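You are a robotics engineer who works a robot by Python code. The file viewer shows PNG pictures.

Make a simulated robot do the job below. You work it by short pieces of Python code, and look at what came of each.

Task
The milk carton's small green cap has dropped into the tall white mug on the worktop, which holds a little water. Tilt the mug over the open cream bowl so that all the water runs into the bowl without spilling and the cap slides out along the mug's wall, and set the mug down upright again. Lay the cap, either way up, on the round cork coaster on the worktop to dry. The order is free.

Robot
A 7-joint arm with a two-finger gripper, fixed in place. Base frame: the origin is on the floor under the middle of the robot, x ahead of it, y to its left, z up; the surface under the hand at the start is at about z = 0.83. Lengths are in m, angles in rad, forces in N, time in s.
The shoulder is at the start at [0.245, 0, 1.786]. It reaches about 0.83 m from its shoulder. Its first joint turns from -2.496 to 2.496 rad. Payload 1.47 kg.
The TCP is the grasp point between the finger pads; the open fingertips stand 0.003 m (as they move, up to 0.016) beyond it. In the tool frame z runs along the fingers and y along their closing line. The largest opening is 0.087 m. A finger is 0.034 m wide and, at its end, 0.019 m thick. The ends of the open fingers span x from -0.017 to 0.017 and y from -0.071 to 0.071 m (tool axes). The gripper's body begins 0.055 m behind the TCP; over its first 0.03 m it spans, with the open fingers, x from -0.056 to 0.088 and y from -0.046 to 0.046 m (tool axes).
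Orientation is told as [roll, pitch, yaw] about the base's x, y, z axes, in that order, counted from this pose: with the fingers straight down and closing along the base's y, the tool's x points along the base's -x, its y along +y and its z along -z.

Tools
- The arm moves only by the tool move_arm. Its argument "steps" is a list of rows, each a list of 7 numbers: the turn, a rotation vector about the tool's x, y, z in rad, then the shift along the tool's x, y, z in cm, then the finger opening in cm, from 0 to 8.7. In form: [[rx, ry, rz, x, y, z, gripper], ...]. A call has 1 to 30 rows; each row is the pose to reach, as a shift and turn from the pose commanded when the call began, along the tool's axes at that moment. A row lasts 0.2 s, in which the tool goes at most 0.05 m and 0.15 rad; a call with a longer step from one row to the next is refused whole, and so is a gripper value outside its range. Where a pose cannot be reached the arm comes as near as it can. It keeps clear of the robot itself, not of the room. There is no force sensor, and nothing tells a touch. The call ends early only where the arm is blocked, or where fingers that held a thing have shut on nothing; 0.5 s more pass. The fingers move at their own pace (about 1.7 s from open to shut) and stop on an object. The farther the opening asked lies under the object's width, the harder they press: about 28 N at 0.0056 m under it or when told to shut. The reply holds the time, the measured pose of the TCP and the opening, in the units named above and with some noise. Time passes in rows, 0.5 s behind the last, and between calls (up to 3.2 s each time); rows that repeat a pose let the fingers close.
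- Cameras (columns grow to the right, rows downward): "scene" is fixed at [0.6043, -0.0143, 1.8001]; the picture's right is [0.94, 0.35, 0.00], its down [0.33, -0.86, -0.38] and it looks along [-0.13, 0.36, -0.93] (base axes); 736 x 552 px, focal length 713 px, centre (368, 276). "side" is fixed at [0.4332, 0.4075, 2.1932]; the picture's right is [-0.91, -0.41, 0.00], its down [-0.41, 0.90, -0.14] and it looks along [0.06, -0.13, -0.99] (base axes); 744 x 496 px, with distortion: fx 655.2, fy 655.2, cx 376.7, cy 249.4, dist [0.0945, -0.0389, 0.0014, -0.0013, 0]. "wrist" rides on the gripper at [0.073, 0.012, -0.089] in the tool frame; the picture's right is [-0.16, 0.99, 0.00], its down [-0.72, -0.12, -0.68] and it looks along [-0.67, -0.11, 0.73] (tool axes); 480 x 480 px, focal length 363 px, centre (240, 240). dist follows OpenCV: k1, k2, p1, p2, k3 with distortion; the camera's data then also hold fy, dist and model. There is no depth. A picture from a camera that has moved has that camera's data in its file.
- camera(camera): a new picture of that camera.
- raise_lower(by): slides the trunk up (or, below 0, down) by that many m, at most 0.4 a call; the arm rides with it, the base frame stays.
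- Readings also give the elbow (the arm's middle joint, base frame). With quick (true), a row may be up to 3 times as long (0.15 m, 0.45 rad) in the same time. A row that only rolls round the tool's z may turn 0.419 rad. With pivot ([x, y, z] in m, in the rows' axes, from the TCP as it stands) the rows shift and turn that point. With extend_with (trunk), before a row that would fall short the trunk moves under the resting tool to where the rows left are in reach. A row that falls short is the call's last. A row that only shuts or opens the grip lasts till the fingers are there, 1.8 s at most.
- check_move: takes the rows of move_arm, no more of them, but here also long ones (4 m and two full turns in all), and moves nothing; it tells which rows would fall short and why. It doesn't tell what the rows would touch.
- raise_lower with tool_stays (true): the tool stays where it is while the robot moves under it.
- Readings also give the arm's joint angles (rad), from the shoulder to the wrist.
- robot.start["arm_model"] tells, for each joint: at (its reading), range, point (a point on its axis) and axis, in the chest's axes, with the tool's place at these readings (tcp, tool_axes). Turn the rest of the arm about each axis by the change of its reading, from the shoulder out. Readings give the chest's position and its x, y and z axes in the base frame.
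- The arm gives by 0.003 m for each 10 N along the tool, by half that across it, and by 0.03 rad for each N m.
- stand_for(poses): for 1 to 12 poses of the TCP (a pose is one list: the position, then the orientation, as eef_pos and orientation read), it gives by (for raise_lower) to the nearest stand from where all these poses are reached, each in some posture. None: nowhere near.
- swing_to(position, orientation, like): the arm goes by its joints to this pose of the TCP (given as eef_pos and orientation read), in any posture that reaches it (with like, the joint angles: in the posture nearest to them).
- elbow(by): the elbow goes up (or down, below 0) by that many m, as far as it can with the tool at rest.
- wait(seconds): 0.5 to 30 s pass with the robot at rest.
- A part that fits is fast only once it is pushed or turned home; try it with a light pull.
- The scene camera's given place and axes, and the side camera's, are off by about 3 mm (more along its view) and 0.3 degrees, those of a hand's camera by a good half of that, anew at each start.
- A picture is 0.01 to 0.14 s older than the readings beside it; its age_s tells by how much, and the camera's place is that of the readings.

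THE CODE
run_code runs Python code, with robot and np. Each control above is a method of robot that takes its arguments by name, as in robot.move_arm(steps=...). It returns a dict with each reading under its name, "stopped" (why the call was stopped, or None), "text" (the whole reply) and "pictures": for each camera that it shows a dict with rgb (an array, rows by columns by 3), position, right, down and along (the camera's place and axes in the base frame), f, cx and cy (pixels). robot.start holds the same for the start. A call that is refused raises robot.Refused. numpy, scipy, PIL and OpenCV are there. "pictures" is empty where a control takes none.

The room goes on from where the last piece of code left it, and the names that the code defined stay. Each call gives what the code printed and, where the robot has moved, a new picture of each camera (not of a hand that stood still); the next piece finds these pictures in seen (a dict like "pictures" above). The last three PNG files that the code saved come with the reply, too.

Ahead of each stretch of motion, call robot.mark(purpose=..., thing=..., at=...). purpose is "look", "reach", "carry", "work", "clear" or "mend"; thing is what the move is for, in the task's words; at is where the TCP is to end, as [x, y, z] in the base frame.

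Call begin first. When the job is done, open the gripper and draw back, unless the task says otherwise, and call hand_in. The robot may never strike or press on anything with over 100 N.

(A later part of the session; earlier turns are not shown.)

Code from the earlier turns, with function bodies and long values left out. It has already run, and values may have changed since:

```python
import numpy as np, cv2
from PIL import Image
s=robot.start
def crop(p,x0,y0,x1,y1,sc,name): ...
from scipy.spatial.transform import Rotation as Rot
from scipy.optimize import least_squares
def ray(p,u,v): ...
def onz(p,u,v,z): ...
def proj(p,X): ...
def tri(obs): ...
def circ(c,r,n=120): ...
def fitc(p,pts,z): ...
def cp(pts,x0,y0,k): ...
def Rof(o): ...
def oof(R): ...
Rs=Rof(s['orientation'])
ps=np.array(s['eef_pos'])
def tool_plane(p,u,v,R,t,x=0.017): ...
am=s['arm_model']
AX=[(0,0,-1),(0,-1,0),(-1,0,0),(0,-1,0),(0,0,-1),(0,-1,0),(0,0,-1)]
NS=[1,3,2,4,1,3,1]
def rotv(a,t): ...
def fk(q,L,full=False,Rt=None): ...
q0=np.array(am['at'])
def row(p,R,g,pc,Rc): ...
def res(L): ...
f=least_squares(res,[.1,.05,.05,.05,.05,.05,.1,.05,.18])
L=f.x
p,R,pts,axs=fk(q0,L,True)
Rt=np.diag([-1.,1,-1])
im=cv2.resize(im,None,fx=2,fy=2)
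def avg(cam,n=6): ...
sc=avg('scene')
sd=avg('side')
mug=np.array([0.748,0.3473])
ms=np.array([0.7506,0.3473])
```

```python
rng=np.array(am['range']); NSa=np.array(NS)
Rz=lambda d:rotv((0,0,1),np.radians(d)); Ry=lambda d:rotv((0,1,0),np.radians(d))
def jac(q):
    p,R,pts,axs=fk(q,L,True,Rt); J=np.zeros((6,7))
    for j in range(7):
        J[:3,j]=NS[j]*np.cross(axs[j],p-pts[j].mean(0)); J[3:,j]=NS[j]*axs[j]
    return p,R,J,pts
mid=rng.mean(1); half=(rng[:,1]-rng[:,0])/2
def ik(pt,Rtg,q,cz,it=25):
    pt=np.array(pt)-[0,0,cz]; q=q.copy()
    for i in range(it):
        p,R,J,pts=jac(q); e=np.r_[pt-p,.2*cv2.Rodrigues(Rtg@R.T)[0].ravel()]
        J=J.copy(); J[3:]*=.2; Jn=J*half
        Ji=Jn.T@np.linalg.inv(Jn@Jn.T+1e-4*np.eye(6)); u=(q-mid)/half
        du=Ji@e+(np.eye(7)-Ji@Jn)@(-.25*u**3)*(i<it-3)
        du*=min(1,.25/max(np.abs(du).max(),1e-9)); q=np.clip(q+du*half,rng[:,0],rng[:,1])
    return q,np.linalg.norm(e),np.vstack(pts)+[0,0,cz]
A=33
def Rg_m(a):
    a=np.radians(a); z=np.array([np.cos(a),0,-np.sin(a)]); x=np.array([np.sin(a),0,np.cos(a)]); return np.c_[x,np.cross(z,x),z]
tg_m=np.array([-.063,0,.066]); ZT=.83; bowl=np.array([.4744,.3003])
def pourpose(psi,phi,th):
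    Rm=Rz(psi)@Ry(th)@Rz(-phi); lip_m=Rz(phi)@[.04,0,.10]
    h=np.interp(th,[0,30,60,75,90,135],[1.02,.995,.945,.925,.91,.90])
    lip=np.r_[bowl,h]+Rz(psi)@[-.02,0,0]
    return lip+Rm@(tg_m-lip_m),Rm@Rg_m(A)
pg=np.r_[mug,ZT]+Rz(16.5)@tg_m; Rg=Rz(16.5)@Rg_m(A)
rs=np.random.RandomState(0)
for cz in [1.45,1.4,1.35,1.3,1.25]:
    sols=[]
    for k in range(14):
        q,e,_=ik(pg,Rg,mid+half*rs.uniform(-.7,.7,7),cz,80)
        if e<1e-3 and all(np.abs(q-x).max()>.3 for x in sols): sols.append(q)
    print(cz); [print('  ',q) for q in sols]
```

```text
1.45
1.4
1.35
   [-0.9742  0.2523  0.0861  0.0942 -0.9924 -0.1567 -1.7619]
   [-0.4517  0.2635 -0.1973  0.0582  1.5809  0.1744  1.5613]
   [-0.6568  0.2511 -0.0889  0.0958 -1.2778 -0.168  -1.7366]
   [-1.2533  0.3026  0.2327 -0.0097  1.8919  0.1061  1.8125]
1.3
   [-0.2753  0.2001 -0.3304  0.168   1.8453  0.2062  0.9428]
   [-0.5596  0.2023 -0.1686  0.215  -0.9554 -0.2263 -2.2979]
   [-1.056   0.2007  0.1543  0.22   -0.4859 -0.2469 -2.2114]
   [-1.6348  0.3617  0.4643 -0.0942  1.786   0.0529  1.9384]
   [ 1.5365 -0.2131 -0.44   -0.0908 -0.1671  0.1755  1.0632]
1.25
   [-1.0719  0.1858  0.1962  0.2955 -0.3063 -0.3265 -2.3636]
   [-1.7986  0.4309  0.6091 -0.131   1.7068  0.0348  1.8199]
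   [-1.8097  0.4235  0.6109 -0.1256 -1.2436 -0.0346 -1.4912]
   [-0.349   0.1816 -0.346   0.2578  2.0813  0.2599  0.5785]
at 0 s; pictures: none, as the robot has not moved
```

```python
import time
from scipy.spatial.transform import Slerp
def interp(p0,R0_,p1,R1,n):
    rv=Rot.from_matrix(R1@R0_.T).as_rotvec()
    return [(p0+(p1-p0)*t,Rot.from_rotvec(rv*t).as_matrix()@R0_) for t in np.linspace(0,1,n+1)[1:]]
t0=time.time(); out=[]
for cz in [1.31]:
  for nm,qs in [('A',[-0.8,0.2,0,0.22,-0.7,-0.24,-2.2]),('B',[-0.5,0.2,-0.2,0.2,2.0,0.22,0.9])]:
    qg,e,_=ik(pg,Rg,np.array(qs),cz,60)
    for yaw in [-40,-15,16,45,75,105]:
      for phi in [-50,-25,0,25,50]:
        psi=yaw+phi; q=qg; worst=0; zmin=9; thok=None; trav=0
        path=interp(pg+[0,0,.08],Rg,*pourpose(psi,phi,15),3); ths=[15]*3
        for th in range(30,136,15): path.append(pourpose(psi,phi,th)); ths.append(th)
        for (p,R),th in zip(path,ths):
            qn,e,pts=ik(p,R,q,cz,12)
            if e>3e-3: break
            trav+=np.abs((qn-q)*NSa).max(); q=qn; thok=th; worst=max(worst,np.abs((q-mid)/half).max()); zmin=min(zmin,pts[:,2].min())
        if thok and thok>=120: print(cz,nm,yaw,phi,thok,'%.2f %.3f %.1f'%(worst,zmin,trav),np.round(q,2))
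print(time.time()-t0)
```

```text
1.31 A -40 -50 135 1.00 0.980 5.7 [-1.02 -0.17 -0.2   0.51 -0.6   0.03 -0.32]
1.31 B -40 -50 135 0.99 0.980 5.4 [-1.02 -0.17 -0.2   0.51  2.56 -0.03  2.8 ]
0.8244173526763916
at 0 s; pictures: none, as the robot has not moved
```

```python
def run(cz,qs,yaw,phi):
    qg,e,_=ik(pg,Rg,np.array(qs),cz,60)
    psi=yaw+phi; q=qg; worst=0; zmin=9; thok=0; trav=0
    path=interp(pg+[0,0,.08],Rg,*pourpose(psi,phi,15),6); ths=[15]*6
    for th in range(20,141,10): path.append(pourpose(psi,phi,th)); ths.append(th)
    for (p,R),th in zip(path,ths):
        qn,e,pts=ik(p,R,q,cz,20)
        if e>3e-3 and th>15: break
        trav+=np.abs((qn-q)*NSa).max(); q=qn; thok=th; 
        if th>15: worst=max(worst,np.abs((q-mid)/half).max()); zmin=min(zmin,pts[:,2].min())
    return thok,worst,zmin,trav,q
QA=[-0.8,0.2,0,0.22,-0.7,-0.24,-2.2]; QB=[-0.5,0.2,-0.2,0.2,2.0,0.22,0.9]
phis=[-60,-40,-20,0,20,40,60]
for cz in [1.3,1.37,1.45,1.55]:
  for nm,qs in [('A',QA),('B',QB)]:
    print(cz,nm,phis)
    for yaw in [-70,-40,-15,16,45,75,105]:
        print('  %4d'%yaw,' | '.join('%3d %.2f %.2f %4.1f'%run(cz,qs,yaw,phi)[:4] for phi in phis))
```

```text
.00  2.5 |  15 0.00 9.00  2.6 |  15 0.00 9.00  2.5 |  15 0.00 9.00  2.5 |  15 0.00 9.00  2.4 |  15 0.00 9.00  2.3 |  15 0.00 9.00  2.1
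   105  15 0.00 9.00  2.5 |  15 0.00 9.00  2.5 |  15 0.00 9.00  2.5 |  15 0.00 9.00  2.4 |  15 0.00 9.00  2.4 |  15 0.00 9.00  2.4 |  15 0.00 9.00  2.4
1.3 B [-60, -40, -20, 0, 20, 40, 60]
   -70  15 0.00 9.00  2.1 |  15 0.00 9.00  2.1 |  15 0.00 9.00  2.2 |  15 0.00 9.00  2.2 |  15 0.00 9.00  2.5 |  15 0.00 9.00  2.5 |  15 0.00 9.00  2.5
   -40 100 0.97 1.01  4.5 |  15 0.00 9.00  2.1 |  15 0.00 9.00  2.0 |  15 0.00 9.00  2.1 |  15 0.00 9.00  2.1 |  15 0.00 9.00  2.1 |  15 0.00 9.00  2.0
   -15 140 1.00 0.94  4.8 |  60 0.92 1.07  2.7 |  50 0.99 1.08  2.4 |  15 0.00 9.00  1.8 |  15 0.00 9.00  1.8 |  15 0.00 9.00  1.8 |  15 0.00 9.00  1.8
    16  30 0.96 1.06  2.3 |  20 0.93 1.07  2.2 |  20 0.97 1.07  2.3 |  40 0.99 1.08  2.8 |  40 0.99 1.07  2.9 |  40 0.99 1.07  2.9 |  60 0.97 1.05  3.2
    45  15 0.00 9.00  3.2 |  15 0.00 9.00  3.6 |  15 0.00 9.00  3.6 |  15 0.00 9.00  3.5 |  15 0.00 9.00  3.6 |  15 0.00 9.00  3.6 |  15 0.00 9.00  3.4
    75  15 0.00 9.00  6.5 |  15 0.00 9.00  4.6 |  15 0.00 9.00  7.5 |  15 0.00 9.00  3.8 |  15 0.00 9.00  3.7 |  15 0.00 9.00  2.6 |  15 0.00 9.00  2.6
   105  15 0.00 9.00  4.1 |  15 0.00 9.00  4.0 |  15 0.00 9.00  3.8 |  15 0.00 9.00  3.6 |  15 0.00 9.00  3.5 |  15 0.00 9.00  3.2 |  15 0.00 9.00  3.0
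1.37 A [-60, -40, -20, 0, 20, 40, 60]
   -70  15 0.00 9.00  2.6 |  15 0.00 9.00  2.6 |  15 0.00 9.00  2.7 |  15 0.00 9.00  2.7 |  15 0.00 9.00  2.9 |  15 0.00 9.00  2.8 |  15 0.00 9.00  2.8
   -40  15 0.00 9.00  2.8 |  30 0.82 1.07  3.8 | 140 0.99 1.00  7.7 |  30 0.82 1.08  3.8 |  90 0.93 1.08  5.1 |  60 1.00 1.07  3.9 |  30 0.89 1.06  3.0
   -15  20 0.93 1.06  2.4 |  15 0.00 9.00  2.3 |  15 0.00 9.00  2.6 |  15 0.00 9.00  2.6 |  15 0.00 9.00  3.0 |  15 0.00 9.00  3.2 |  15 0.00 9.00  3.2
    16  15 0.00 9.00  4.1 |  15 0.00 9.00  3.7 |  15 0.00 9.00  3.3 |  15 0.00 9.00  3.3 |  15 0.00 9.00  3.4 |  15 0.00 9.00  3.4 |  15 0.00 9.00  3.4
    45  15 0.00 9.00  3.0 |  15 0.00 9.00  2.9 |  15 0.00 9.00  3.0 |  15 0.00 9.00  3.1 |  15 0.00 9.00  3.1 |  15 0.00 9.00  3.2 |  15 0.00 9.00  3.3
    75  15 0.00 9.00  2.9 |  15 0.00 9.00  3.0 |  15 0.00 9.00  3.1 |  15 0.00 9.00  3.2 |  15 0.00 9.00  3.2 |  15 0.00 9.00  3.3 |  15 0.00 9.00  3.5
   105  15 0.00 9.00  3.0 |  15 0.00 9.00  3.2 |  15 0.00 9.00  3.3 |  15 0.00 9.00  3.4 |  15 0.00 9.00  3.5 |  15 0.00 9.00  3.5 |  15 0.00 9.00  3.9
1.37 B [-60, -40, -20, 0, 20, 40, 60]
   -70  15 0.00 9.00  2.5 |  15 0.00 9.00  2.6 |  15 0.00 9.00  2.6 |  15 0.00 9.00  2.7 |  15 0.00 9.00  2.7 |  15 0.00 9.00  2.7 |  15 0.00 9.00  2.9
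   -40  15 0.00 9.00  2.6 |  90 0.92 1.06  5.2 | 100 1.00 1.07  5.2 |  40 0.99 1.08  3.7 |  50 0.97 1.08  3.2 |  40 0.99 1.07  2.8 |  30 0.95 1.06  2.7
   -15  20 0.99 1.06  2.2 |  15 0.00 9.00  2.2 |  15 0.00 9.00  2.5 |  15 0.00 9.00  2.6 |  15 0.00 9.00  3.0 |  15 0.00 9.00  3.1 |  15 0.00 9.00  3.2
    16  15 0.00 9.00  3.5 |  15 0.00 9.00  4.0 |  15 0.00 9.00  4.0 |  15 0.00 9.00  4.0 |  15 0.00 9.00  4.0 |  15 0.00 9.00  3.6 |  15 0.00 9.00  3.5
    45  15 0.00 9.00  5.8 |  15 0.00 9.00  5.6 |  15 0.00 9.00  5.5 |  15 0.00 9.00  8.6 |  15 0.00 9.00  7.9 |  15 0.00 9.00  5.7 |  15 0.00 9.00  5.5
    75  15 0.00 9.00  8.5 |  15 0.00 9.00  7.6 |  15 0.00 9.00  7.2 |  15 0.00 9.00  7.6 |  15 0.00 9.00  8.6 |  15 0.00 9.00  7.5 |  15 0.00 9.00  8.5
   105  15 0.00 9.00  5.1 |  15 0.00 9.00  5.3 |  15 0.00 9.00  5.7 |  15 0.00 9.00  5.8 |  15 0.00 9.00  5.1 |  15 0.00 9.00  4.7 |  15 0.00 9.00  4.6
1.45 A [-60, -40, -20, 0, 20, 40, 60]
   -70  15 0.00 9.00  1.6 |  15 0.00 9.00  1.6 |  15 0.00 9.00  1.7 |  15 0.00 9.00  1.7 |  15 0.00 9.00  1.6 |  15 0.00 9.00  1.6 |  15 0.00 9.00  1.9
   -40  15 0.00 9.00  1.2 |  15 0.00 9.00  1.5 |  15 0.00 9.00  1.6 |  15 0.00 9.00  2.0 |  15 0.00 9.00  1.8 |  15 0.00 9.00  1.8 |  15 0.00 9.00  1.8
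   -15  40 0.96 1.06  2.6 |  20 0.87 1.07  1.8 |  20 0.92 1.08  1.8 |  20 0.97 1.08  1.8 |  20 0.98 1.08  1.9 |  60 0.97 1.07  3.1 |  50 0.94 1.06  2.9
    16  15 0.00 9.00  3.8 |  15 0.00 9.00  4.0 |  15 0.00 9.00  3.7 |  15 0.00 9.00  3.8 |  15 0.00 9.00  3.8 |  15 0.00 9.00  3.8 |  15 0.00 9.00  3.7
    45  15 0.00 9.00  4.3 |  15 0.00 9.00  4.1 |  15 0.00 9.00  4.1 |  15 0.00 9.00  4.0 |  15 0.00 9.00  4.1 |  15 0.00 9.00  4.7 |  15 0.00 9.00  4.1
    75  15 0.00 9.00  4.5 |  15 0.00 9.00  4.7 |  15 0.00 9.00  4.6 |  15 0.00 9.00  4.3 |  15 0.00 9.00  6.0 |  15 0.00 9.00  4.9 |  15 0.00 9.00  5.1
   105  15 0.00 9.00  4.0 |  15 0.00 9.00  4.2 |  15 0.00 9.00  4.4 |  15 0.00 9.00  3.4 |  15 0.00 9.00  3.1 |  70 1.00 1.07  5.3 | 110 1.00 1.00  7.0
1.45 B [-60, -40, -20, 0, 20, 40, 60]
   -70  15 0.00 9.00  1.7 |  15 0.00 9.00  1.7 |  15 0.00 9.00  1.6 |  15 0.00 9.00  1.7 |  15 0.00 9.00  1.5 |  15 0.00 9.00  1.8 |  15 0.00 9.00  1.6
   -40  15 0.00 9.00  1.3 |  15 0.00 9.00  1.7 |  15 0.00 9.00  1.7 |  15 0.00 9.00  1.7 |  15 0.00 9.00  1.8 |  15 0.00 9.00  1.9 |  15 0.00 9.00  2.1
   -15  30 0.95 1.06  2.1 |  30 0.97 1.07  2.1 |  20 0.90 1.08  1.8 |  20 0.93 1.08  1.8 |  20 0.95 1.08  1.9 |  50 0.96 1.07  2.7 |  50 0.93 1.06  2.9
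    16  15 0.00 9.00  3.4 |  15 0.00 9.00  3.2 |  15 0.00 9.00  4.4 |  15 0.00 9.00  4.0 |  15 0.00 9.00  4.3 |  15 0.00 9.00  4.3 |  15 0.00 9.00  4.4
    45  15 0.00 9.00  6.6 |  15 0.00 9.00  6.5 |  15 0.00 9.00  7.8 |  15 0.00 9.00 10.8 |  15 0.00 9.00 11.1 |  15 0.00 9.00 10.9 |  15 0.00 9.00  9.2
    75  15 0.00 9.00  9.8 |  15 0.00 9.00 10.2 |  15 0.00 9.00 10.3 |  15 0.00 9.00 10.2 |  15 0.00 9.00  8.9 |  15 0.00 9.00  8.9 |  15 0.00 9.00  8.0
   105  15 0.00 9.00  4.2 |  15 0.00 9.00  4.9 |  15 0.00 9.00  4.7 |  15 0.00 9.00  4.2 |  15 0.00 9.00  4.0 |  15 0.00 9.00  3.8 | 140 0.74 0.95  7.0
1.55 A [-60, -40, -20, 0, 20, 40, 60]
   -70  15 0.00 9.00  1.3 |  15 0.00 9.00  1.3 |  15 0.00 9.00  1.3 |  15 0.00 9.00  1.3 |  15 0.00 9.00  1.4 |  15 0.00 9.00  1.4 |  15 0.00 9.00  1.4
   -40  15 0.00 9.00  1.0 |  15 0.00 9.00  1.1 |  15 0.00 9.00  1.1 |  15 0.00 9.00  1.2 |  15 0.00 9.00  1.2 |  15 0.00 9.00  1.2 |  15 0.00 9.00  1.3
   -15  15 0.00 9.00  1.0 |  15 0.00 9.00  1.0 | 100 0.79 1.07  4.5 |  80 0.77 1.08  4.0 |  60 0.63 1.08  3.0 |  40 0.70 1.07  2.3 |  15 0.00 9.00  1.8
    16 100 0.58 1.01  5.0 |  15 0.00 9.00  2.3 |  15 0.00 9.00  2.3 |  80 0.89 1.08  4.2 |  70 0.84 1.08  4.4 |  60 0.79 1.07  3.4 |  15 0.00 9.00  2.3
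    45  80 0.72 1.03  6.3 |  70 0.99 1.07  5.3 |  70 0.94 1.08  5.3 |  70 0.93 1.08  5.2 |  80 0.99 1.08  6.1 |  80 0.93 1.07  5.4 |  80 0.88 1.03  5.2
    75  70 0.77 1.04  5.3 |  70 0.77 1.07  5.3 |  20 0.86 1.08  5.4 |  20 0.89 1.08  5.5 |  80 0.96 1.08  5.2 |  15 0.00 9.00  5.4 |  40 0.96 1.06  5.9
   105  20 1.00 1.06  4.6 |  20 0.99 1.07  4.5 |  20 0.99 1.08  4.8 |  20 1.00 1.08  4.6 |  20 1.00 1.08  4.4 |  15 0.00 9.00  4.4 |  15 0.00 9.00  5.0
1.55 B [-60, -40, -20, 0, 20, 40, 60]
   -70  15 0.00 9.00  1.6 |  15 0.00 9.00  1.7 |  15 0.00 9.00  1.7 |  15 0.00 9.00  1.7 |  15 0.00 9.00  1.8 |  15 0.00 9.00  1.8 |  15 0.00 9.00  1.8
   -40  15 0.00 9.00  1.4 |  15 0.00 9.00  1.4 |  15 0.00 9.00  1.4 |  15 0.00 9.00  1.5 |  15 0.00 9.00  1.5 |  15 0.00 9.00  1.5 |  15 0.00 9.00  1.6
   -15  15 0.00 9.00  1.1 |  15 0.00 9.00  1.2 | 100 0.88 1.07  5.5 |  70 0.89 1.08  3.1 |  60 0.99 1.08  2.9 |  40 0.93 1.07  2.2 |  15 0.00 9.00  1.2
    16 100 0.95 1.01  5.8 |  15 0.00 9.00  2.7 |  15 0.00 9.00  2.0 |  70 0.82 1.08  3.4 |  70 0.88 1.08  3.7 |  60 0.77 1.07  3.1 |  15 0.00 9.00  3.1
    45  80 0.83 1.03  4.6 |  15 0.00 9.00  7.6 |  15 0.00 9.00  7.5 |  15 0.00 9.00  6.8 |  15 0.00 9.00  8.4 |  15 0.00 9.00  7.9 |  80 0.72 1.03  6.4
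    75  70 0.80 1.04  5.2 |  70 0.89 1.07  4.8 |  70 0.86 1.08  5.5 |  80 0.94 1.08  5.8 |  80 0.91 1.08  5.4 |  15 0.00 9.00  4.3 |  90 0.53 1.02  7.0
   105  15 0.00 9.00  3.3 |  15 0.00 9.00  3.4 |  15 0.00 9.00  3.4 |  15 0.00 9.00  3.4 |  15 0.00 9.00  3.5 |  15 0.00 9.00  3.3 |  15 0.00 9.00  3.4
at 0 s; pictures: none, as the robot has not moved
```

```python
def brot(a,t):
    a=np.array(a,float);K=np.array([[0,-a[2],a[1]],[a[2],0,-a[0]],[-a[1],a[0],0]])
    return np.eye(3)+np.sin(t)[:,None,None]*K+(1-np.cos(t))[:,None,None]*(K@K)
d1,L2,d2,L3,d3,L4,d4,L6,d6=L
GAPS=[[d1],[L2,L2,d2],[L3,d3],[L4,L4,L4,d4/2],[d4/2],[L6,L6,d6/2],[d6/2]]
def bfk(Q,cz):
    n=len(Q);p=np.tile([.245,0,.085],(n,1));p[:,2]+=cz;R=np.tile(np.eye(3),(n,1,1));pts=[]
    for j in range(7):
        Rj=brot(AX[j],Q[:,j])
        for g in GAPS[j]:
            pts.append(p);R=R@Rj;p=p-R[:,:,2]*g
    return p,R@Rt,np.stack(pts,1)
THS=np.array([30,45,60,75,90,105,120,135.])
HL=np.interp(THS,[0,30,60,75,90,135],[1.02,.995,.945,.925,.91,.90])
def feats(Q,cz,A):
    p,R,pts=bfk(Q,cz); Rm=R@Rg_m(A).T; g=-Rm[:,2,:]
    th=np.arccos(np.clip(Rm[:,2,2],-1,1)); phi=np.arctan2(g[:,1],g[:,0])
    lm=np.c_[.04*np.cos(phi),.04*np.sin(phi),np.full(len(Q),.1)]
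    lip=p+np.einsum('nij,nj->ni',Rm,lm-tg_m); psi=np.arctan2(Rm[:,1,2],Rm[:,0,2])
    return p,R,pts,th,phi,psi,lip
def optim(seed,A=33,dcz=0.08,wphi=.3):
    r_=np.random.RandomState(seed); n=len(THS); Rg=Rz(16.5)@Rg_m(A)
    def local(Q,cz):   # rows: grasp + n pour poses (batched in blocks of n+1)
        m=len(Q)//(n+1); isg=np.tile(np.r_[True,np.zeros(n,bool)],m)
        p,R,pts,th,phi,psi,lip=feats(Q,cz+dcz*(~isg),A)
        T=np.tile(np.r_[0,np.radians(THS)],m);H=np.tile(np.r_[0,HL],m)
        tgt=np.c_[bowl[0]-.02*np.cos(psi),bowl[1]-.02*np.sin(psi),H]
        a=np.c_[100*(lip-tgt),20*(th-T),wphi*phi,50*np.maximum(0,.95-pts[:,:,2].min(1))]
        E=R@Rg.T; b=np.c_[100*(p-pg),20*np.c_[E[:,2,1]-E[:,1,2],E[:,0,2]-E[:,2,0],E[:,1,0]-E[:,0,1]]/2]
        u=(Q-mid)/half
        return np.c_[np.where(isg[:,None],b,a),4*np.maximum(0,np.abs(u)-.75)]
    Q=np.tile(mid+half*r_.uniform(-.7,.7,7),(n+1,1)); Q[0]=[QA,QB][seed%2]; x=np.r_[Q.ravel(),1.33]
    W=np.r_[.4,np.ones(n-1)]
    D=np.kron((np.eye(n+1,k=1)-np.eye(n+1))[:n]*W[:,None],np.diag(NSa*1.)); D=np.c_[D,np.zeros(len(D))]
    def fun(x): return np.r_[local(x[:-1].reshape(-1,7),np.full(n+1,x[-1])).ravel(),D@x]
    def jc(x):
        Q=x[:-1].reshape(-1,7); E=np.r_[np.zeros((1,8)),np.eye(8)]*1e-6
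        F=local((Q[None]+E[:,None,:7]).reshape(-1,7),np.repeat(x[-1]+E[:,7],n+1)).reshape(9,n+1,-1)
        G=(F[1:]-F[0])/1e-6; m=F.shape[2]; J=np.zeros(((n+1)*m,len(x)))
        for k in range(n+1): J[k*m:(k+1)*m,k*7:k*7+7]=G[:7,k].T; J[k*m:(k+1)*m,-1]=G[7,k]
        return np.r_[J,D]
    lam=1.;r=fun(x)
    for it in range(120):
        J=jc(x);H=J.T@J;g=J.T@r
        for _ in range(8):
            xn=x-np.linalg.solve(H+lam*np.eye(len(x)),g);rn=fun(xn)
            if rn@rn<r@r: x,r=xn,rn;lam=max(lam/3,1e-3);break
            lam*=4
    return r@r,x[-1],x[:-1].reshape(-1,7)
def show(o,A=33,dcz=.08):
    c,cz,Q=o; p,R,pts,th,phi,psi,lip=feats(Q[1:],cz+dcz,A)
    print('cost %.2f cz %.3f umax %.2f'%(c,cz,np.abs((Q-mid)/half).max()),'phi',np.degrees(phi).round(),'psi',np.degrees(psi).round())
    print('   ',Q[0].round(2),Q[1].round(2),Q[-1].round(2))
t0=time.time()
O=sorted([optim(k) for k in range(60)],key=lambda o:o[0]); last=0
for o in O[:30]:
    if o[0]-last>.05: show(o); last=o[0]
print(time.time()-t0)
```

```text
code11:47: RuntimeWarning: invalid value encountered in multiply
  xn=x-np.linalg.solve(H+lam*np.eye(len(x)),g);rn=fun(xn)
cost 1.69 cz 1.344 umax 0.75 phi [-55. -52. -49. -47. -44. -40. -33. -12.] psi [ -65.  -71.  -78.  -87.  -95. -102. -111. -133.]
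    [-0.5   0.24 -0.18  0.1  -1.38 -0.18 -1.78] [-1.06  0.08 -0.46  0.31 -1.6  -0.42 -1.33] [-0.63 -0.14 -0.33  0.38 -0.59  0.09 -0.23]
cost 1.75 cz 1.310 umax 0.74 phi [-59. -55. -52. -50. -47. -43. -35. -11.] psi [ -60.  -64.  -71.  -79.  -87.  -95. -106. -133.]
    [-0.63  0.21 -0.12  0.2  -0.93 -0.22 -2.22] [-1.34  0.05 -0.39  0.43 -1.4  -0.43 -1.64] [-0.83 -0.14 -0.35  0.44 -0.24  0.03 -0.54]
cost 1.82 cz 1.320 umax 0.76 phi [61. 61. 59. 56. 53. 49. 42. 31.] psi [ 69.  78.  87.  98. 111. 124. 139. 158.]
    [-0.55  0.21 -0.16  0.17  2.06  0.2   1.01] [-1.33  0.   -0.48  0.45  1.36  0.51  0.72] [-1.19  0.03 -0.27  0.26  1.05  0.46 -0.85]
cost 1.87 cz 1.326 umax 0.76 phi [-34. -32. -29. -27. -24. -21. -16.   1.] psi [ -41.  -46.  -53.  -59.  -67.  -75.  -87. -115.]
    [-0.64  0.22 -0.11  0.17 -1.02 -0.2  -2.09] [-1.31  0.08 -0.41  0.43 -1.33 -0.51 -1.74] [ 0.25 -0.2  -0.42  0.46  0.63 -0.5  -1.97]
cost 1.94 cz 1.350 umax 0.76 phi [87. 73. 66. 60. 54. 48. 38. 14.] psi [ 179.  177.  180. -174. -166. -158. -147. -122.]
    [-1.    0.25  0.1   0.09  2.17  0.16  1.38] [-0.88 -0.04  0.44  0.33  1.95 -0.2   1.26] [-1.36 -0.15  0.37  0.35  0.8   0.13  0.19]
cost 2.01 cz 1.327 umax 0.77 phi [-25. -22. -21. -19. -16. -14. -13. -15.] psi [113. 122. 128. 135. 142. 150. 162. 179.]
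    [-1.44  0.36  0.35 -0.09  1.45  0.08  2.25] [-1.03  0.52  0.47 -0.13  0.28 -0.51  0.85] [-1.9   0.33  0.13 -0.06 -1.08 -0.53  2.21]
cost 2.10 cz 1.338 umax 0.80 phi [13. 51. 54. 53. 51. 48. 41. 28.] psi [ 21.  72.  87. 100. 114. 127. 143. 164.]
    [-0.66  0.23 -0.09  0.14  2.05  0.18  1.18] [-1.38  0.03 -0.5   0.5   1.65  0.54  0.71] [-1.29  0.02 -0.21  0.27  1.17  0.44 -0.85]
cost 2.18 cz 1.361 umax 0.81 phi [30. 52. 61. 65. 66. 68. 67. 59.] psi [ -5.  32.  58.  81. 101. 118. 136. 156.]
    [-0.83  0.39  0.14 -0.05  0.5  -0.14 -0.22] [-1.58  0.5   0.06 -0.15 -0.38 -0.46 -1.04] [-1.91  0.24  0.05 -0.19 -1.67 -0.53 -2.43]
cost 2.37 cz 1.354 umax 0.79 phi [-41. -55. -63. -67. -69. -71. -69. -61.] psi [ 87.  62.  38.  17.  -2. -19. -36. -56.]
    [-0.37  0.33 -0.24 -0.05  1.23  0.19  2.01] [ 0.36  0.49 -0.43 -0.17  0.51 -0.41  1.32] [ 0.66  0.18 -0.17 -0.19  1.37 -0.45  2.36]
cost 2.73 cz 1.384 umax 0.84 phi [123.  99.  83.  72.  63.  55.  45.  27.] psi [-163. -172. -169. -161. -150. -138. -125. -110.]
    [-0.41  0.33 -0.1  -0.04 -1.88  0.02  1.97] [ 0.74  0.22 -0.3  -0.21 -1.35  0.29  2.53] [ 0.49  0.23 -0.22 -0.09 -1.99  0.41  0.8 ]
cost 2.92 cz 1.288 umax 0.77 phi [38. 42. 42. 40. 39. 36. 32. 30.] psi [-169. -148. -127. -106.  -91.  -83.  -81.  -88.]
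    [-0.09  0.46 -0.47 -0.19 -1.83 -0.24 -0.9 ] [-0.12  0.52 -0.17 -0.11  0.63 -0.45  0.57] [ 0.43  0.29 -0.3  -0.03  0.93 -0.53 -1.87]
cost 3.00 cz 1.308 umax 0.77 phi [-1. 11. 16. 18. 17. 15. 14. 18.] psi [-41. -37. -37. -39. -44. -50. -60. -77.]
    [-0.02  0.22 -0.43  0.07  1.45  0.2   1.28] [-0.77  0.52 -0.48 -0.1  -0.32 -0.51 -0.66] [ 0.41  0.29 -0.3  -0.02  0.88 -0.52 -2.02]
cost 3.54 cz 1.360 umax 0.78 phi [41. 42. 39. 36. 33. 30. 25.  7.] psi [-175. -163. -155. -149. -145. -144. -141. -126.]
    [-1.05  0.29  0.13  0.02 -1.28 -0.13 -1.4 ] [-0.61  0.33  0.18  0.09  0.83 -0.53  0.66] [-1.1  -0.12  0.18  0.38  0.53  0.07 -0.07]
cost 3.65 cz 1.352 umax 0.78 phi [-45. -47. -46. -43. -41. -38. -32. -26.] psi [ -77.  -97. -117. -139. -154. -163. -167. -163.]
    [-0.35  0.3  -0.25 -0.01  1.33  0.19  1.83] [-1.16  0.5  -0.27 -0.18 -0.78 -0.38 -0.23] [-1.73  0.28  0.01 -0.03 -1.29 -0.53  2.14]
cost 3.77 cz 1.106 umax 0.80 phi [-88. -85. -79. -72. -66. -60. -52. -41.] psi [ 14.   9.   6.   2.  -4. -12. -21. -34.]
    [-0.46  0.24 -0.41  0.37  2.16  0.42  0.2 ] [-0.23  0.14  0.48  0.55 -0.86  0.55 -0.2 ] [-0.47  0.08  0.47  0.43 -0.72  0.47  1.42]
cost 3.84 cz 1.332 umax 0.76 phi [ 118. -106.   87.   77.   68.   59.   47.   20.] psi [ 179.  -60.  168.  172.  180. -171. -158. -130.]
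    [-0.73  0.22 -0.05  0.16  2.17  0.19  1.11] [-0.8  -0.1   0.13  0.4   1.81 -0.02  1.1 ] [-1.23 -0.15  0.36  0.38  0.8   0.1   0.19]
cost 3.90 cz 1.372 umax 0.77 phi [149. 130. 112.  98.  86.  76.  63.  42.] psi [ 165.  165.  178. -177. -169. -159. -145. -124.]
    [-0.71  0.32 -0.05 -0.04  1.28  0.16  2.14] [-0.33  0.1  -0.29 -0.06  0.34  0.51  2.31] [-0.84  0.12  0.25  0.02 -0.83  0.51  1.17]
cost 4.10 cz 1.311 umax 0.77 phi [-96. -83. -74. -66. -59. -52. -41. -13.] psi [ -35.  -32.  -35.  -41.  -50.  -61.  -76. -108.]
    [-0.59  0.21 -0.14  0.2   2.17  0.21  0.92] [-1.2  -0.19  0.48  0.52 -0.05 -0.11 -1.62] [-0.95 -0.15  0.14  0.47  0.86 -0.02 -0.77]
cost 4.26 cz 1.362 umax 0.81 phi [14. 51. 60. 64. 65. 67. 66. 58.] psi [-23.  29.  57.  80. 100. 118. 136. 157.]
    [-0.63  0.29 -0.1   0.03  1.55  0.16  1.76] [-1.31  0.51 -0.11 -0.15 -0.36 -0.44 -0.85] [-1.9   0.24  0.04 -0.19 -1.69 -0.53 -2.44]
cost 4.44 cz 1.359 umax 0.77 phi [-38. -39. -37. -34. -30. -28. -24.  -7.] psi [ -78.  -91. -101. -109. -114. -115. -117. -130.]
    [-0.53  0.28 -0.15  0.03  1.53  0.17  1.7 ] [-1.13  0.35 -0.24  0.05 -0.82 -0.53 -0.61] [-0.71 -0.12 -0.2   0.38 -0.61  0.07  0.1 ]
cost 4.55 cz 1.349 umax 0.76 phi [-113.  -94.  -82.  -73.  -65.  -57.  -46.  -29.] psi [ -90.  -83.  -85.  -91. -101. -113. -127. -144.]
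    [-0.81  0.25 -0.    0.11 -1.09 -0.17 -1.81] [ 0.26 -0.27 -0.47  0.27  1.42 -0.22  0.59] [ 0.45 -0.24 -0.37  0.15  2.17 -0.36  2.29]
9.673039197921753
at 0 s; pictures: none, as the robot has not moved
```

```python
def pp(th,phi=(-40,-35),psi=(-50,-105)):
    t=(th-30)/105
    return pourpose(psi[0]+(psi[1]-psi[0])*t,phi[0]+(phi[1]-phi[0])*t,th)
e_h=Rz(16.5)@[1,0,0]
pre=pg-.035*e_h+[0,0,.06]
def chk(cz,dcz,**kw):
    sh=np.array([0,0,1.7012-cz]); rows=[]
    for p,R in interp(ps,Rs,pre+sh,Rg,3): rows.append(row(p,R,4,ps,Rs))
    rows.append(row(pg+sh,Rg,4,ps,Rs))
    sh=sh-[0,0,dcz]
    rows.append(row(pg+[0,0,.09]+sh,Rg,4,ps,Rs))
    for th in [30,45,60,75,90,105,120,135,145]:
        p,R=pp(th,**kw); rows.append(row(p+sh,R,4,ps,Rs))
    return robot.check_move(steps=rows)['text']
print(Rot.from_matrix(Rs.T@Rg).as_rotvec())
for cz,dcz in [(1.33,.08),(1.35,0),(1.33,0),(1.37,0),(1.40,0)]:
    print(cz,dcz,chk(cz,dcz))
```

```text
[-1.3747  0.1983  2.535 ]
1.33 0.08 would fall short: row 3, 4, 5, 6 (row 3: joint 3, 7 at its end (1 is at the shoulder); short by 0.023 m and 0.175 rad; another posture of the arm reaches the last pose; with extend_with the robot looks for a place from which the rows are in reach)
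1.35 0 would fall short: row 3, 4, 5, 6 (row 3: joint 3, 7 at its end (1 is at the shoulder); short by 0.024 m and 0.192 rad; another posture of the arm reaches the last pose; with extend_with the robot looks for a place from which the rows are in reach)
1.33 0 would fall short: row 3, 4, 5, 6 (row 3: joint 3, 7 at its end (1 is at the shoulder); short by 0.023 m and 0.175 rad; another posture of the arm reaches the last pose; with extend_with the robot looks for a place from which the rows are in reach)
1.37 0 would fall short: row 3, 6, 7, 8, 9, 10, 11, 12, 13, 14 (row 3: joint 3, 7 at its end (1 is at the shoulder); short by 0.026 m and 0.209 rad; another posture of the arm reaches the last pose; with extend_with the robot looks for a place from which the rows are in reach)
1.4 0 would fall short: row 4, 6, 7, 8, 9, 10, 11, 12, 13, 14 (row 4: the arm can't take that pose from this posture; short by 0.024 m and 0.0 rad; another posture of the arm reaches the last pose; with extend_with the robot looks for a place from which the rows are in reach)
at 0 s; pictures: scene, wrist, side
```

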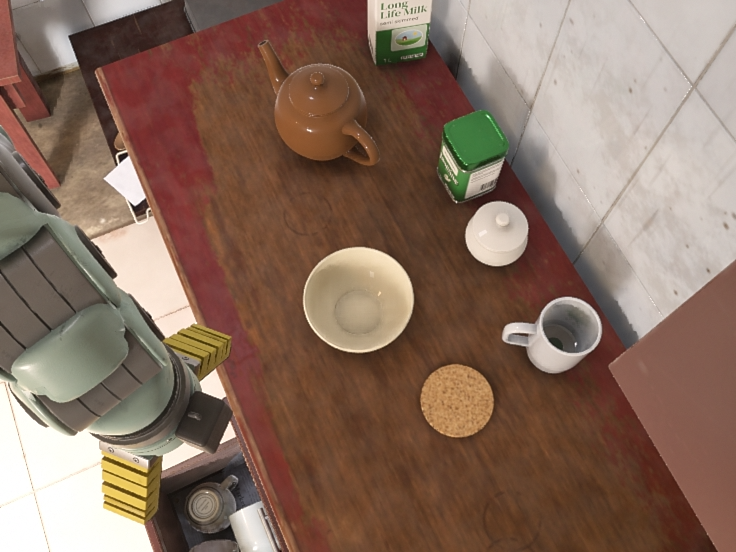

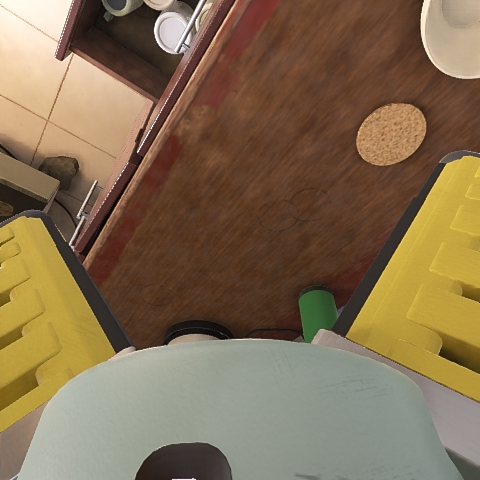

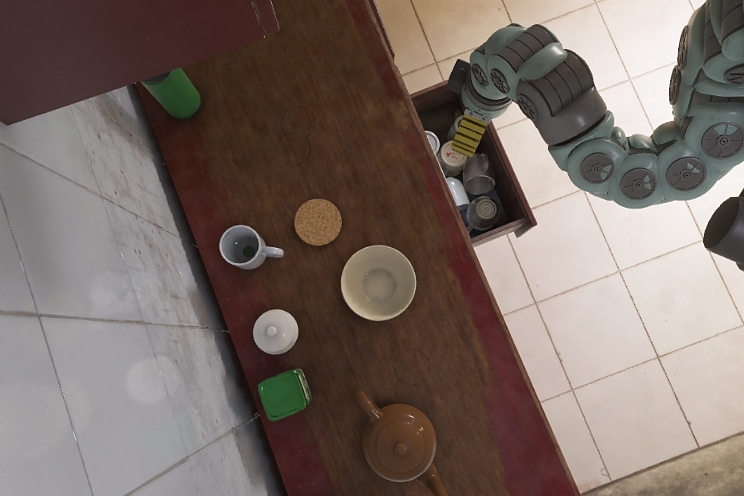

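```python
import warnings; warnings.simplefilter('ignore')
O=sorted([optim(2*k,dcz=0.,wphi=.45) for k in range(40)],key=lambda o:o[0]); last=0
for o in O[:12]:
    if o[0]-last>.05: show(o,dcz=0.); last=o[0]
print(O[0][2].round(2))
print('teapot knob',tri([(sc,317,78),(sd,400.5,449)]),'handle',tri([(sc,373,156),(sd,361,397)]))
```

```text
cost 2.31 cz 1.354 umax 0.77 phi [-50. -44. -41. -38. -35. -32. -26.  -9.] psi [ -68.  -72.  -81.  -92. -103. -111. -118. -134.]
    [-0.61  0.26 -0.11  0.08 -1.4  -0.17 -1.63] [-1.15  0.15 -0.47  0.34 -1.56 -0.53 -1.44] [-0.98 -0.15 -0.42  0.5  -0.64 -0.02 -0.21]
cost 2.65 cz 1.356 umax 0.78 phi [55. 45. 40. 38. 35. 34. 28.  9.] psi [ 179.  178. -175. -164. -155. -148. -140. -121.]
    [-0.95  0.26  0.18  0.12  0.31 -0.18  0.18] [-0.66  0.16  0.42  0.33  1.51 -0.53  1.36] [-0.87 -0.15  0.42  0.5   0.5  -0.02  0.36]
cost 2.81 cz 1.367 umax 0.83 phi [-47. -39. -33. -26. -16.  -4.   1.   7.] psi [ -64.  -66.  -72.  -80.  -90. -100. -105. -120.]
    [-0.73  0.29 -0.05  0.02 -1.57 -0.15 -1.33] [-1.16  0.14 -0.46  0.35 -1.52 -0.52 -1.45] [ 0.02 -0.19 -0.47  0.51  0.58 -0.51 -1.72]
cost 3.74 cz 1.362 umax 0.79 phi [-28.   5. -19. -25. -25. -22. -18. -18.] psi [ -81. -173.  170.  160.  157.  158.  164.  176.]
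    [-1.04  0.31  0.12 -0.01 -1.51 -0.13 -1.19] [-1.35  0.52 -0.05 -0.08 -0.5  -0.51 -0.55] [-1.9   0.4   0.15 -0.12 -1.09 -0.54  2.19]
cost 4.12 cz 1.369 umax 0.87 phi [23. 42. 52. 56. 63. 69. 70. 64.] psi [-20.   8.  37.  60.  84. 102. 117. 131.]
    [-0.93  0.31  0.06 -0.01 -1.57 -0.13 -1.18] [-1.87  0.53  0.29 -0.1  -0.4  -0.53 -1.13] [-1.94  0.34  0.06 -0.22 -1.33 -0.56 -2.62]
cost 4.65 cz 1.365 umax 0.83 phi [34. 38. 36. 29. 21. 15. 10.  6.] psi [-177. -157. -141. -127. -114. -108. -111. -119.]
    [-1.02  0.31  0.11 -0.01 -1.51 -0.13 -1.19] [-1.02  0.47  0.44 -0.04  0.63 -0.56  0.48] [-0.83 -0.14  0.33  0.49  1.2  -0.05 -0.55]
[[-0.61  0.26 -0.11  0.08 -1.4  -0.17 -1.63]
 [-1.15  0.15 -0.47  0.34 -1.56 -0.53 -1.44]
 [-1.11  0.14 -0.48  0.38 -1.41 -0.52 -1.34]
 [-1.06  0.12 -0.47  0.42 -1.28 -0.49 -1.2 ]
 [-1.05  0.09 -0.47  0.46 -1.18 -0.44 -1.02]
 [-1.07  0.04 -0.47  0.5  -1.09 -0.37 -0.82]
 [-1.12 -0.03 -0.47  0.53 -1.01 -0.27 -0.62]
 [-1.11 -0.1  -0.46  0.53 -0.86 -0.15 -0.43]
 [-0.98 -0.15 -0.42  0.5  -0.64 -0.02 -0.21]]
teapot knob (array([0.3132, 0.561 , 0.9748]), [array([ 2.7, -0.1]), array([ 2.1, -0. ])]) handle (array([0.4146, 0.5153, 0.8955]), [array([ 2. , -0.1]), array([1.5, 0. ])])
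at 0 s; pictures: none, as the robot has not moved
```

```python
from scipy.interpolate import PchipInterpolator as PC
fh=PC([0,30,45,60,75,90,105,120,135,150],[1.025,1.0,.975,.945,.924,.909,.897,.888,.884,.884])
def pour_m(th,phi=(-46,-30),psi=(-66,-118),back=.02):
    t=(th-30)/105; ph=phi[0]+(phi[1]-phi[0])*t; ps_=psi[0]+(psi[1]-psi[0])*t
    Rm=Rz(ps_)@Ry(th)@Rz(-ph); lip=np.r_[bowl,fh(th)]+Rz(ps_)@[-back,0,0]
    return lip-Rm@(Rz(ph)@[.04,0,.10]),Rm
def pp(th,**kw):
    o,Rm=pour_m(th,**kw); return o+Rm@tg_m,Rm@Rg_m(A)
def chk(cz,**kw):
    sh=np.array([0,0,1.7012-cz]); rows=[]
    qp,e,_=ik(pre,Rg,np.array([-0.7,0.2,-0.12,0.25,-1.,-0.25,-2.0]),cz,40)
    for t in np.linspace(0,1,9)[1:]:
        p,R=fk(q0+(qp-q0)*t,L,Rt=Rt); rows.append(row(p+[0,0,1.7012],R,4,ps,Rs))
    rows.append(row(pg+sh,Rg,4,ps,Rs))
    rows.append(row(pg+[-.02,0,.08]+sh,Rg,4,ps,Rs))
    for th in [30,45,60,75,90,105,120,135,145]:
        p,R=pp(th,**kw); rows.append(row(p+sh,R,4,ps,Rs))
    return qp,robot.check_move(steps=rows)['text']
for cz in [1.31,1.33,1.345,1.36,1.375]: print(cz,*chk(cz))
qp,_=chk(1.35)
for t in np.linspace(0,1,9):
    p,R,pts,_=fk(q0+(qp-q0)*t,L,True,Rt); X=np.vstack(pts+[p[None]])+[0,0,1.7012]
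    print(p+[0,0,1.7012],R[:,2],'min t',(X[:,:2]@[-.714,.7]).min().round(3),'max n',(X[:,:2]@[.7,.714]).max().round(3))
```

```text
1.31 [-1.0092  0.1383  0.1223  0.3672 -0.4074 -0.3706 -2.3948] would fall short: row 8, 9, 10, 11 (row 8: joint 7 at its end (1 is at the shoulder); short by 0.001 m and 0.244 rad; another posture of the arm reaches the last pose; with extend_with the robot looks for a place from which the rows are in reach)
1.33 [-0.9959  0.1391  0.1013  0.3431 -0.4645 -0.3404 -2.3552] would fall short: row 8, 9, 10, 11 (row 8: the arm can't take that pose from this posture; short by 0.024 m and 3.979 rad; another posture of the arm reaches the last pose; with extend_with the robot looks for a place from which the rows are in reach)
1.345 [-0.9747  0.1416  0.0787  0.3233 -0.522  -0.3165 -2.3243] would fall short: row 8, 9, 10, 11 (row 8: the arm can't take that pose from this posture; short by 0.024 m and 4.189 rad; another posture of the arm reaches the last pose; with extend_with the robot looks for a place from which the rows are in reach)
1.36 [-0.9406  0.1457  0.0494  0.3016 -0.5958 -0.2914 -2.2894] would fall short: row 8, 11, 12, 13, 14, 15, 16, 17, 18, 19 (row 8: the arm can't take that pose from this posture; short by 0.024 m and 4.346 rad; another posture of the arm reaches the last pose; with extend_with the robot looks for a place from which the rows are in reach)
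1.375 [-0.892   0.1514  0.0136  0.2772 -0.6902 -0.2651 -2.2447] would fall short: row 8, 9, 10, 11 (row 8: the arm can't take that pose from this posture; short by 0.023 m and 4.573 rad; another posture of the arm reaches the last pose; with extend_with the robot looks for a place from which the rows are in reach)
[0.4317 0.0315 1.2513] [ 0.      0.0001 -1.    ] min t -0.286 max n 0.325
[0.4848 0.0582 1.2593] [ 0.169  -0.0858 -0.9819] min t -0.305 max n 0.381
[0.529  0.0959 1.2691] [ 0.3381 -0.1145 -0.9341] min t -0.311 max n 0.439
[0.563  0.1395 1.2785] [ 0.4873 -0.0954 -0.868 ] min t -0.304 max n 0.494
[0.5881 0.1844 1.286 ] [ 0.6057 -0.0428 -0.7945] min t -0.291 max n 0.543
[0.6068 0.2267 1.2913] [ 0.6913  0.0279 -0.722 ] min t -0.275 max n 0.587
[0.6223 0.2639 1.2955] [ 0.748   0.1036 -0.6556] min t -0.26 max n 0.624
[0.6375 0.2949 1.3001] [ 0.783   0.1754 -0.5967] min t -0.249 max n 0.657
[0.654  0.3195 1.3072] [ 0.8041  0.2382 -0.5446] min t -0.243 max n 0.686
at 0 s; pictures: scene, wrist, side
```

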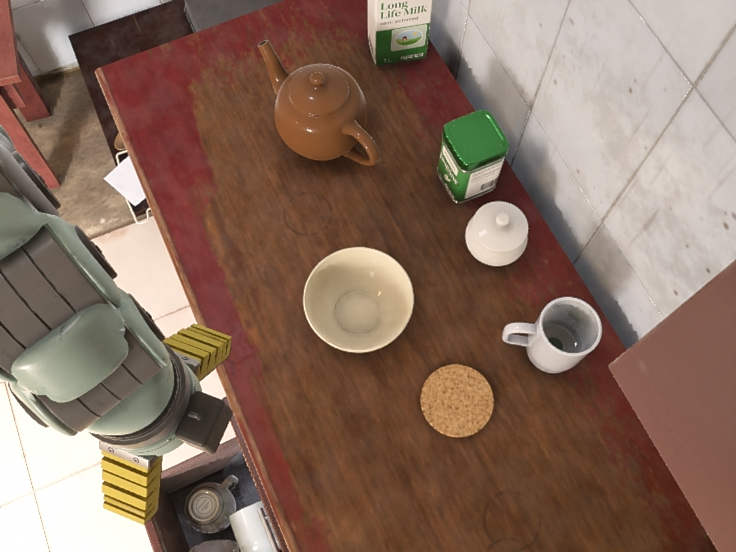

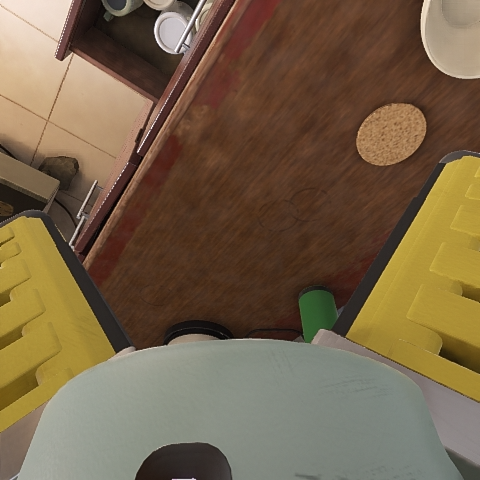

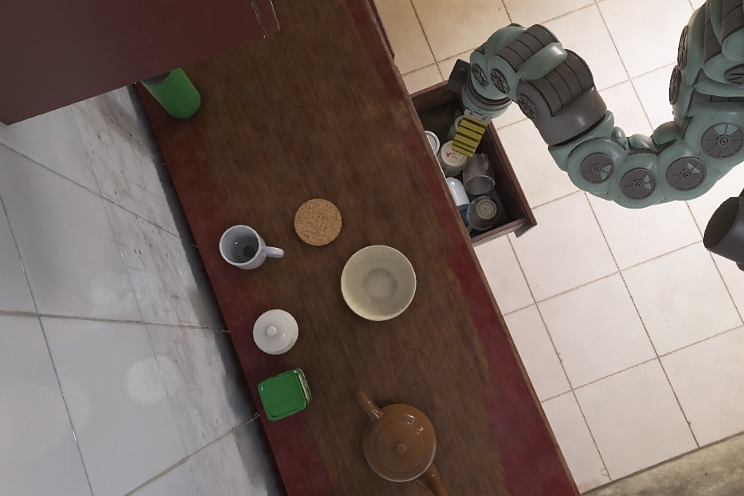

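```python
def mkrows(path,g,pc,Rc):
    rows=[];prev=np.zeros(3); gs=g if hasattr(g,'__len__') else [g]*len(path)
    for (p,R),gg in zip(path,gs):
        r=row(p,R,gg,pc,Rc); v=np.array(r[:3]); a=np.linalg.norm(v)
        if a>1e-6:
            v=min([v/a*(a+2*np.pi*k) for k in (-2,-1,0,1)],key=lambda w:np.linalg.norm(w-prev))
        prev=v; rows.append([float(x) for x in list(v)+r[3:]])
    return rows
def chk(cz,**kw):
    sh=np.array([0,0,1.7012-cz]); path=[]
    qp,e,_=ik(pre,Rg,np.array([-0.7,0.2,-0.12,0.25,-1.,-0.25,-2.0]),cz,40)
    for t in np.linspace(0,1,9)[1:]:
        p,R=fk(q0+(qp-q0)*t,L,Rt=Rt); path.append((p+[0,0,1.7012],R))
    path.append((pg+sh,Rg)); path.append((pg+[-.02,0,.08]+sh,Rg))
    for th in [30,45,60,75,90,105,120,135,145,135,120,105,90,75,60,45,30]:
        p,R=pp(th,**kw); path.append((p+sh,R))
    path.append((pg+[-.02,0,.08]+sh,Rg));path.append((pg+sh,Rg))
    return robot.check_move(steps=mkrows(path,4,ps,Rs))['text']
for cz in [1.29,1.31,1.33,1.345,1.36,1.375]: print(cz,chk(cz))
```

```text
1.29 every row is in reach
1.31 every row is in reach
1.33 every row is in reach
1.345 every row is in reach
1.36 every row is in reach
1.375 would fall short: row 9, 29 (row 9: the arm can't take that pose from this posture; short by 0.007 m and 0.0 rad; the last pose is in reach with the trunk moved by -0.05 m; with extend_with the robot looks for a place from which the rows are in reach)
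at 0 s; pictures: scene, wrist, side
```

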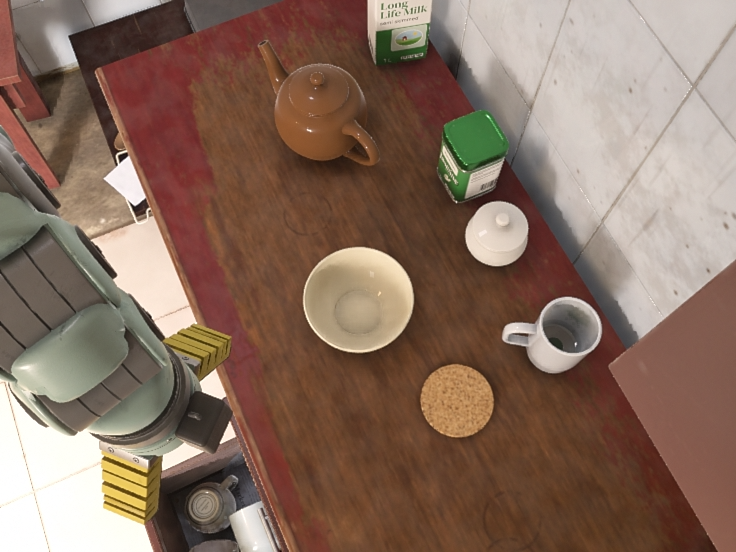

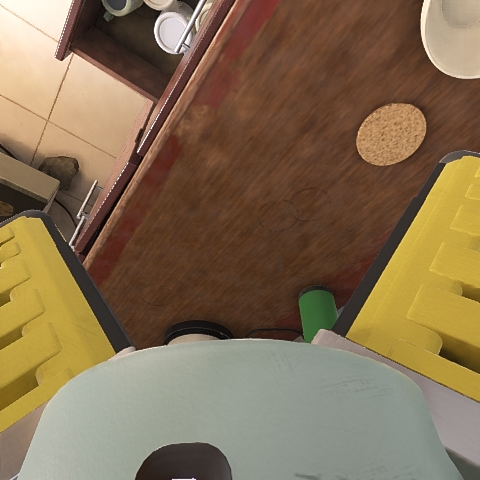

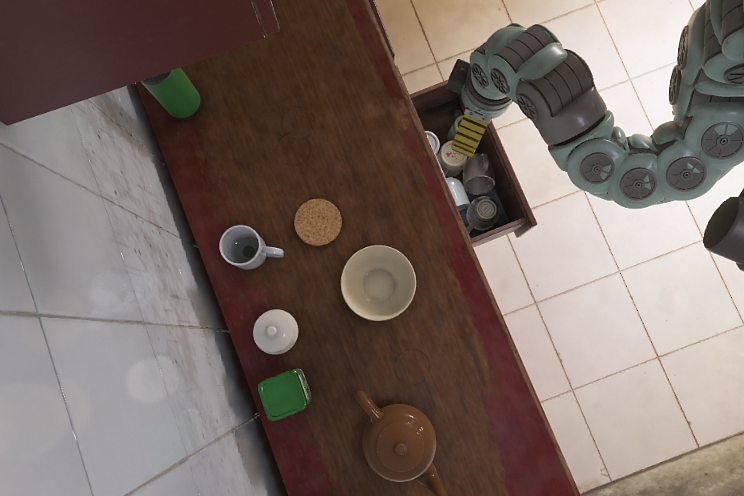

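```python
CZ=1.335
qp,e,_=ik(pre,Rg,np.array([-0.7,0.2,-0.12,0.25,-1.,-0.25,-2.0]),CZ,40)
def trap(n,r=.15):
    t=(np.arange(n)+.5)/n; v=np.minimum(1,np.minimum(t,1-t)/r); return np.cumsum(v)/v.sum()
def retime(f,n,r=.15,w=.33):
    T=np.linspace(0,1,200);P=[f(t) for t in T]
    d=[np.hypot(np.linalg.norm(b[0]-a[0]),w*Rot.from_matrix(a[1].T@b[1]).magnitude()) for a,b in zip(P,P[1:])]
    S=np.r_[0,np.cumsum(d)];return [f(t) for t in np.interp(trap(n,r),S/S[-1],T)]
def f1(t):
    p,R=fk(q0+(qp-q0)*t,L,Rt=Rt); return p+[0,0,1.7012],R
pc=np.array([.432,.0314,1.2512]); Rc=Rof([0,0,.001])
def stepinfo(rows):
    a=np.vstack([np.zeros(7),rows]); d=np.diff(a,axis=0)
    rr=Rot.from_rotvec(a[:,:3]); return np.linalg.norm(d[:,:3],axis=1).max(),(rr[:-1].inv()*rr[1:]).magnitude().max(),np.linalg.norm(d[:,3:6],axis=1).max()
def go(path,g):
    global pc,Rc,last
    rows=mkrows(path,g,pc,Rc); last=robot.move_arm(steps=rows); pc,Rc=np.array(path[-1][0]),path[-1][1]
    print(last['text']); print('err',np.array(last['eef_pos'])-pc,Rot.from_matrix(Rof(last['orientation'])@Rc.T).as_rotvec()); return last
path=retime(f1,30,.1); print(stepinfo(mkrows(path,4,pc,Rc)))
robot.mark(purpose='reach',thing='tall white mug',at=list(map(float,pg)))
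r=go(path,list(np.interp(np.arange(30),[0,8,17,29],[8.7,8.7,3.8,3.8])))
if r['stopped'] is None and np.linalg.norm(np.array(r['eef_pos'])-pc)<.005:
    by=float(pre[2]-pc[2]); r=robot.raise_lower(by=by); pc=pc+[0,0,by]; print(r['text'],pc)
```

```text
(np.float64(0.1418663024100186), np.float64(0.1298582021358615), np.float64(1.5044435026478986))
time: 6.6
eef_pos: [0.652, 0.3205, 1.3229]
orientation: [0.002, 0.997, -2.852]
finger_gap: 0.0393
joint angles: [-0.843, 0.141, -0.028, 0.337, -0.642, -0.316, -2.438]
elbow: [0.3695, 0.1565, 1.4209]
joints allow a turn about the tool's z of: [5.585, -1.047]
trunk travel left (down, up): [-1.076, 0.164]
chest position: [0.0003, -0.0004, 1.701]
chest axes: [[1.0, 0.0, -0.0001], [0.0, 1.0, 0.0], [0.0001, 0.0, 1.0]]
err [-0.002   0.001   0.0007] [-0.0004 -0.0024 -0.0001]
time: 11.9
eef_pos: [0.6543, 0.3208, 0.9581]
orientation: [0.0, 0.995, -2.857]
finger_gap: 0.0393
joint angles: [-0.829, 0.143, -0.042, 0.339, -0.656, -0.318, -2.45]
elbow: [0.3674, 0.1565, 1.0521]
trunk travel left (down, up): [-0.71, 0.53]
chest position: [0.0001, -0.0002, 1.3349]
chest axes: [[1.0, 0.0, 0.0], [0.0, 1.0, 0.0], [0.0, 0.0, 1.0]] [0.654  0.3195 0.956 ]
at 12 s; pictures: scene, wrist, side
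```

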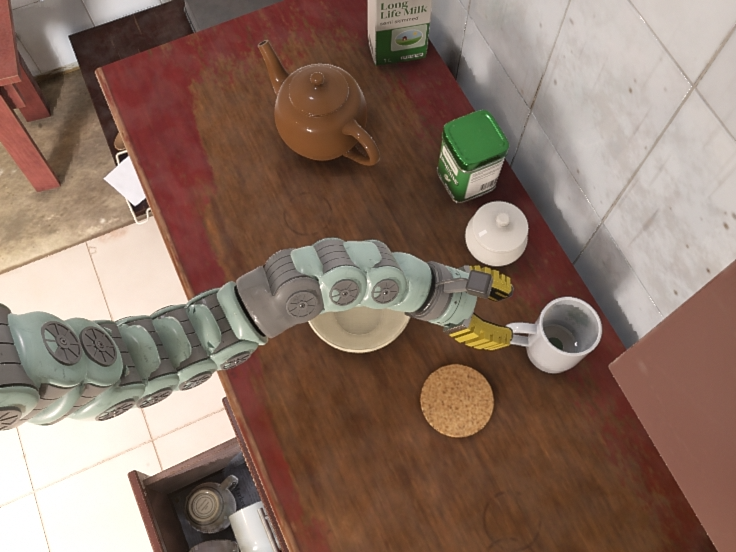

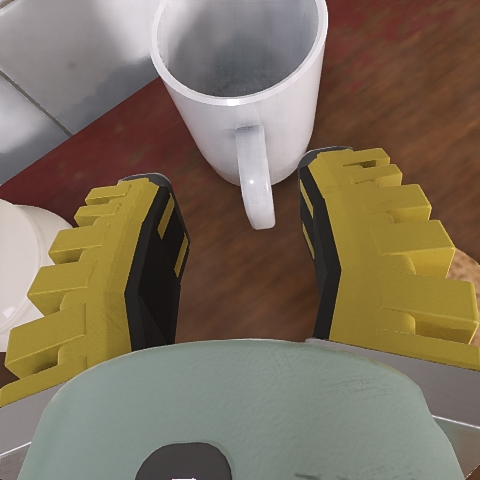

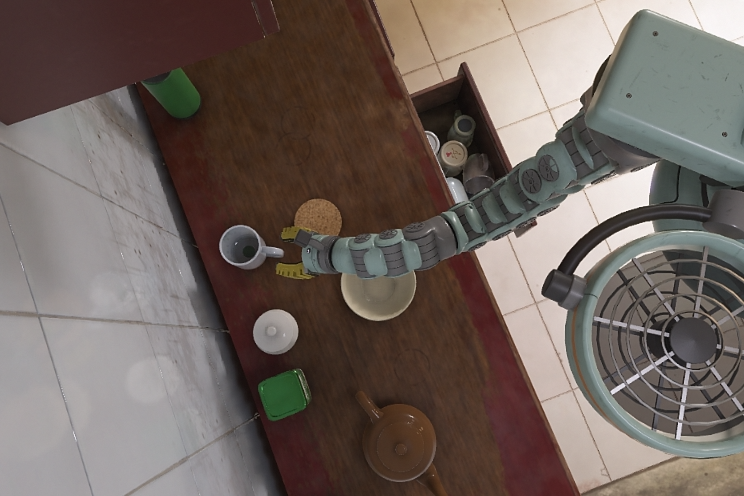

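```python
rr=robot.camera(camera='wrist'); print(rr['text'])
w1=avg('wrist'); print({a:b for a,b in w1.items() if a!='rgb'})
R1=Rof(r['orientation']); p1=np.array(r['eef_pos'])
crop(w1,100,130,380,360,5,'a.png'); crop(w1,130,0,350,240,5,'b.png')
crop(seen['side'],255,210,345,295,10,'c.png')
print(fk(np.array(r['joint angles']),L,Rt=Rt)[0]+r['chest position'])
```

```text
taken
{'position': array([0.6231, 0.3007, 1.0676]), 'right': array([ 0.1958, -0.9717, -0.1323]), 'down': array([-0.9584, -0.1609, -0.236 ]), 'along': array([ 0.2081,  0.173 , -0.9627]), 'f': 363.4, 'cx': 240.0, 'cy': 240.0, 'age_s': 0.03}
[0.6531 0.3206 0.9588]
at 12 s; pictures: a.png, b.png, c.png
```

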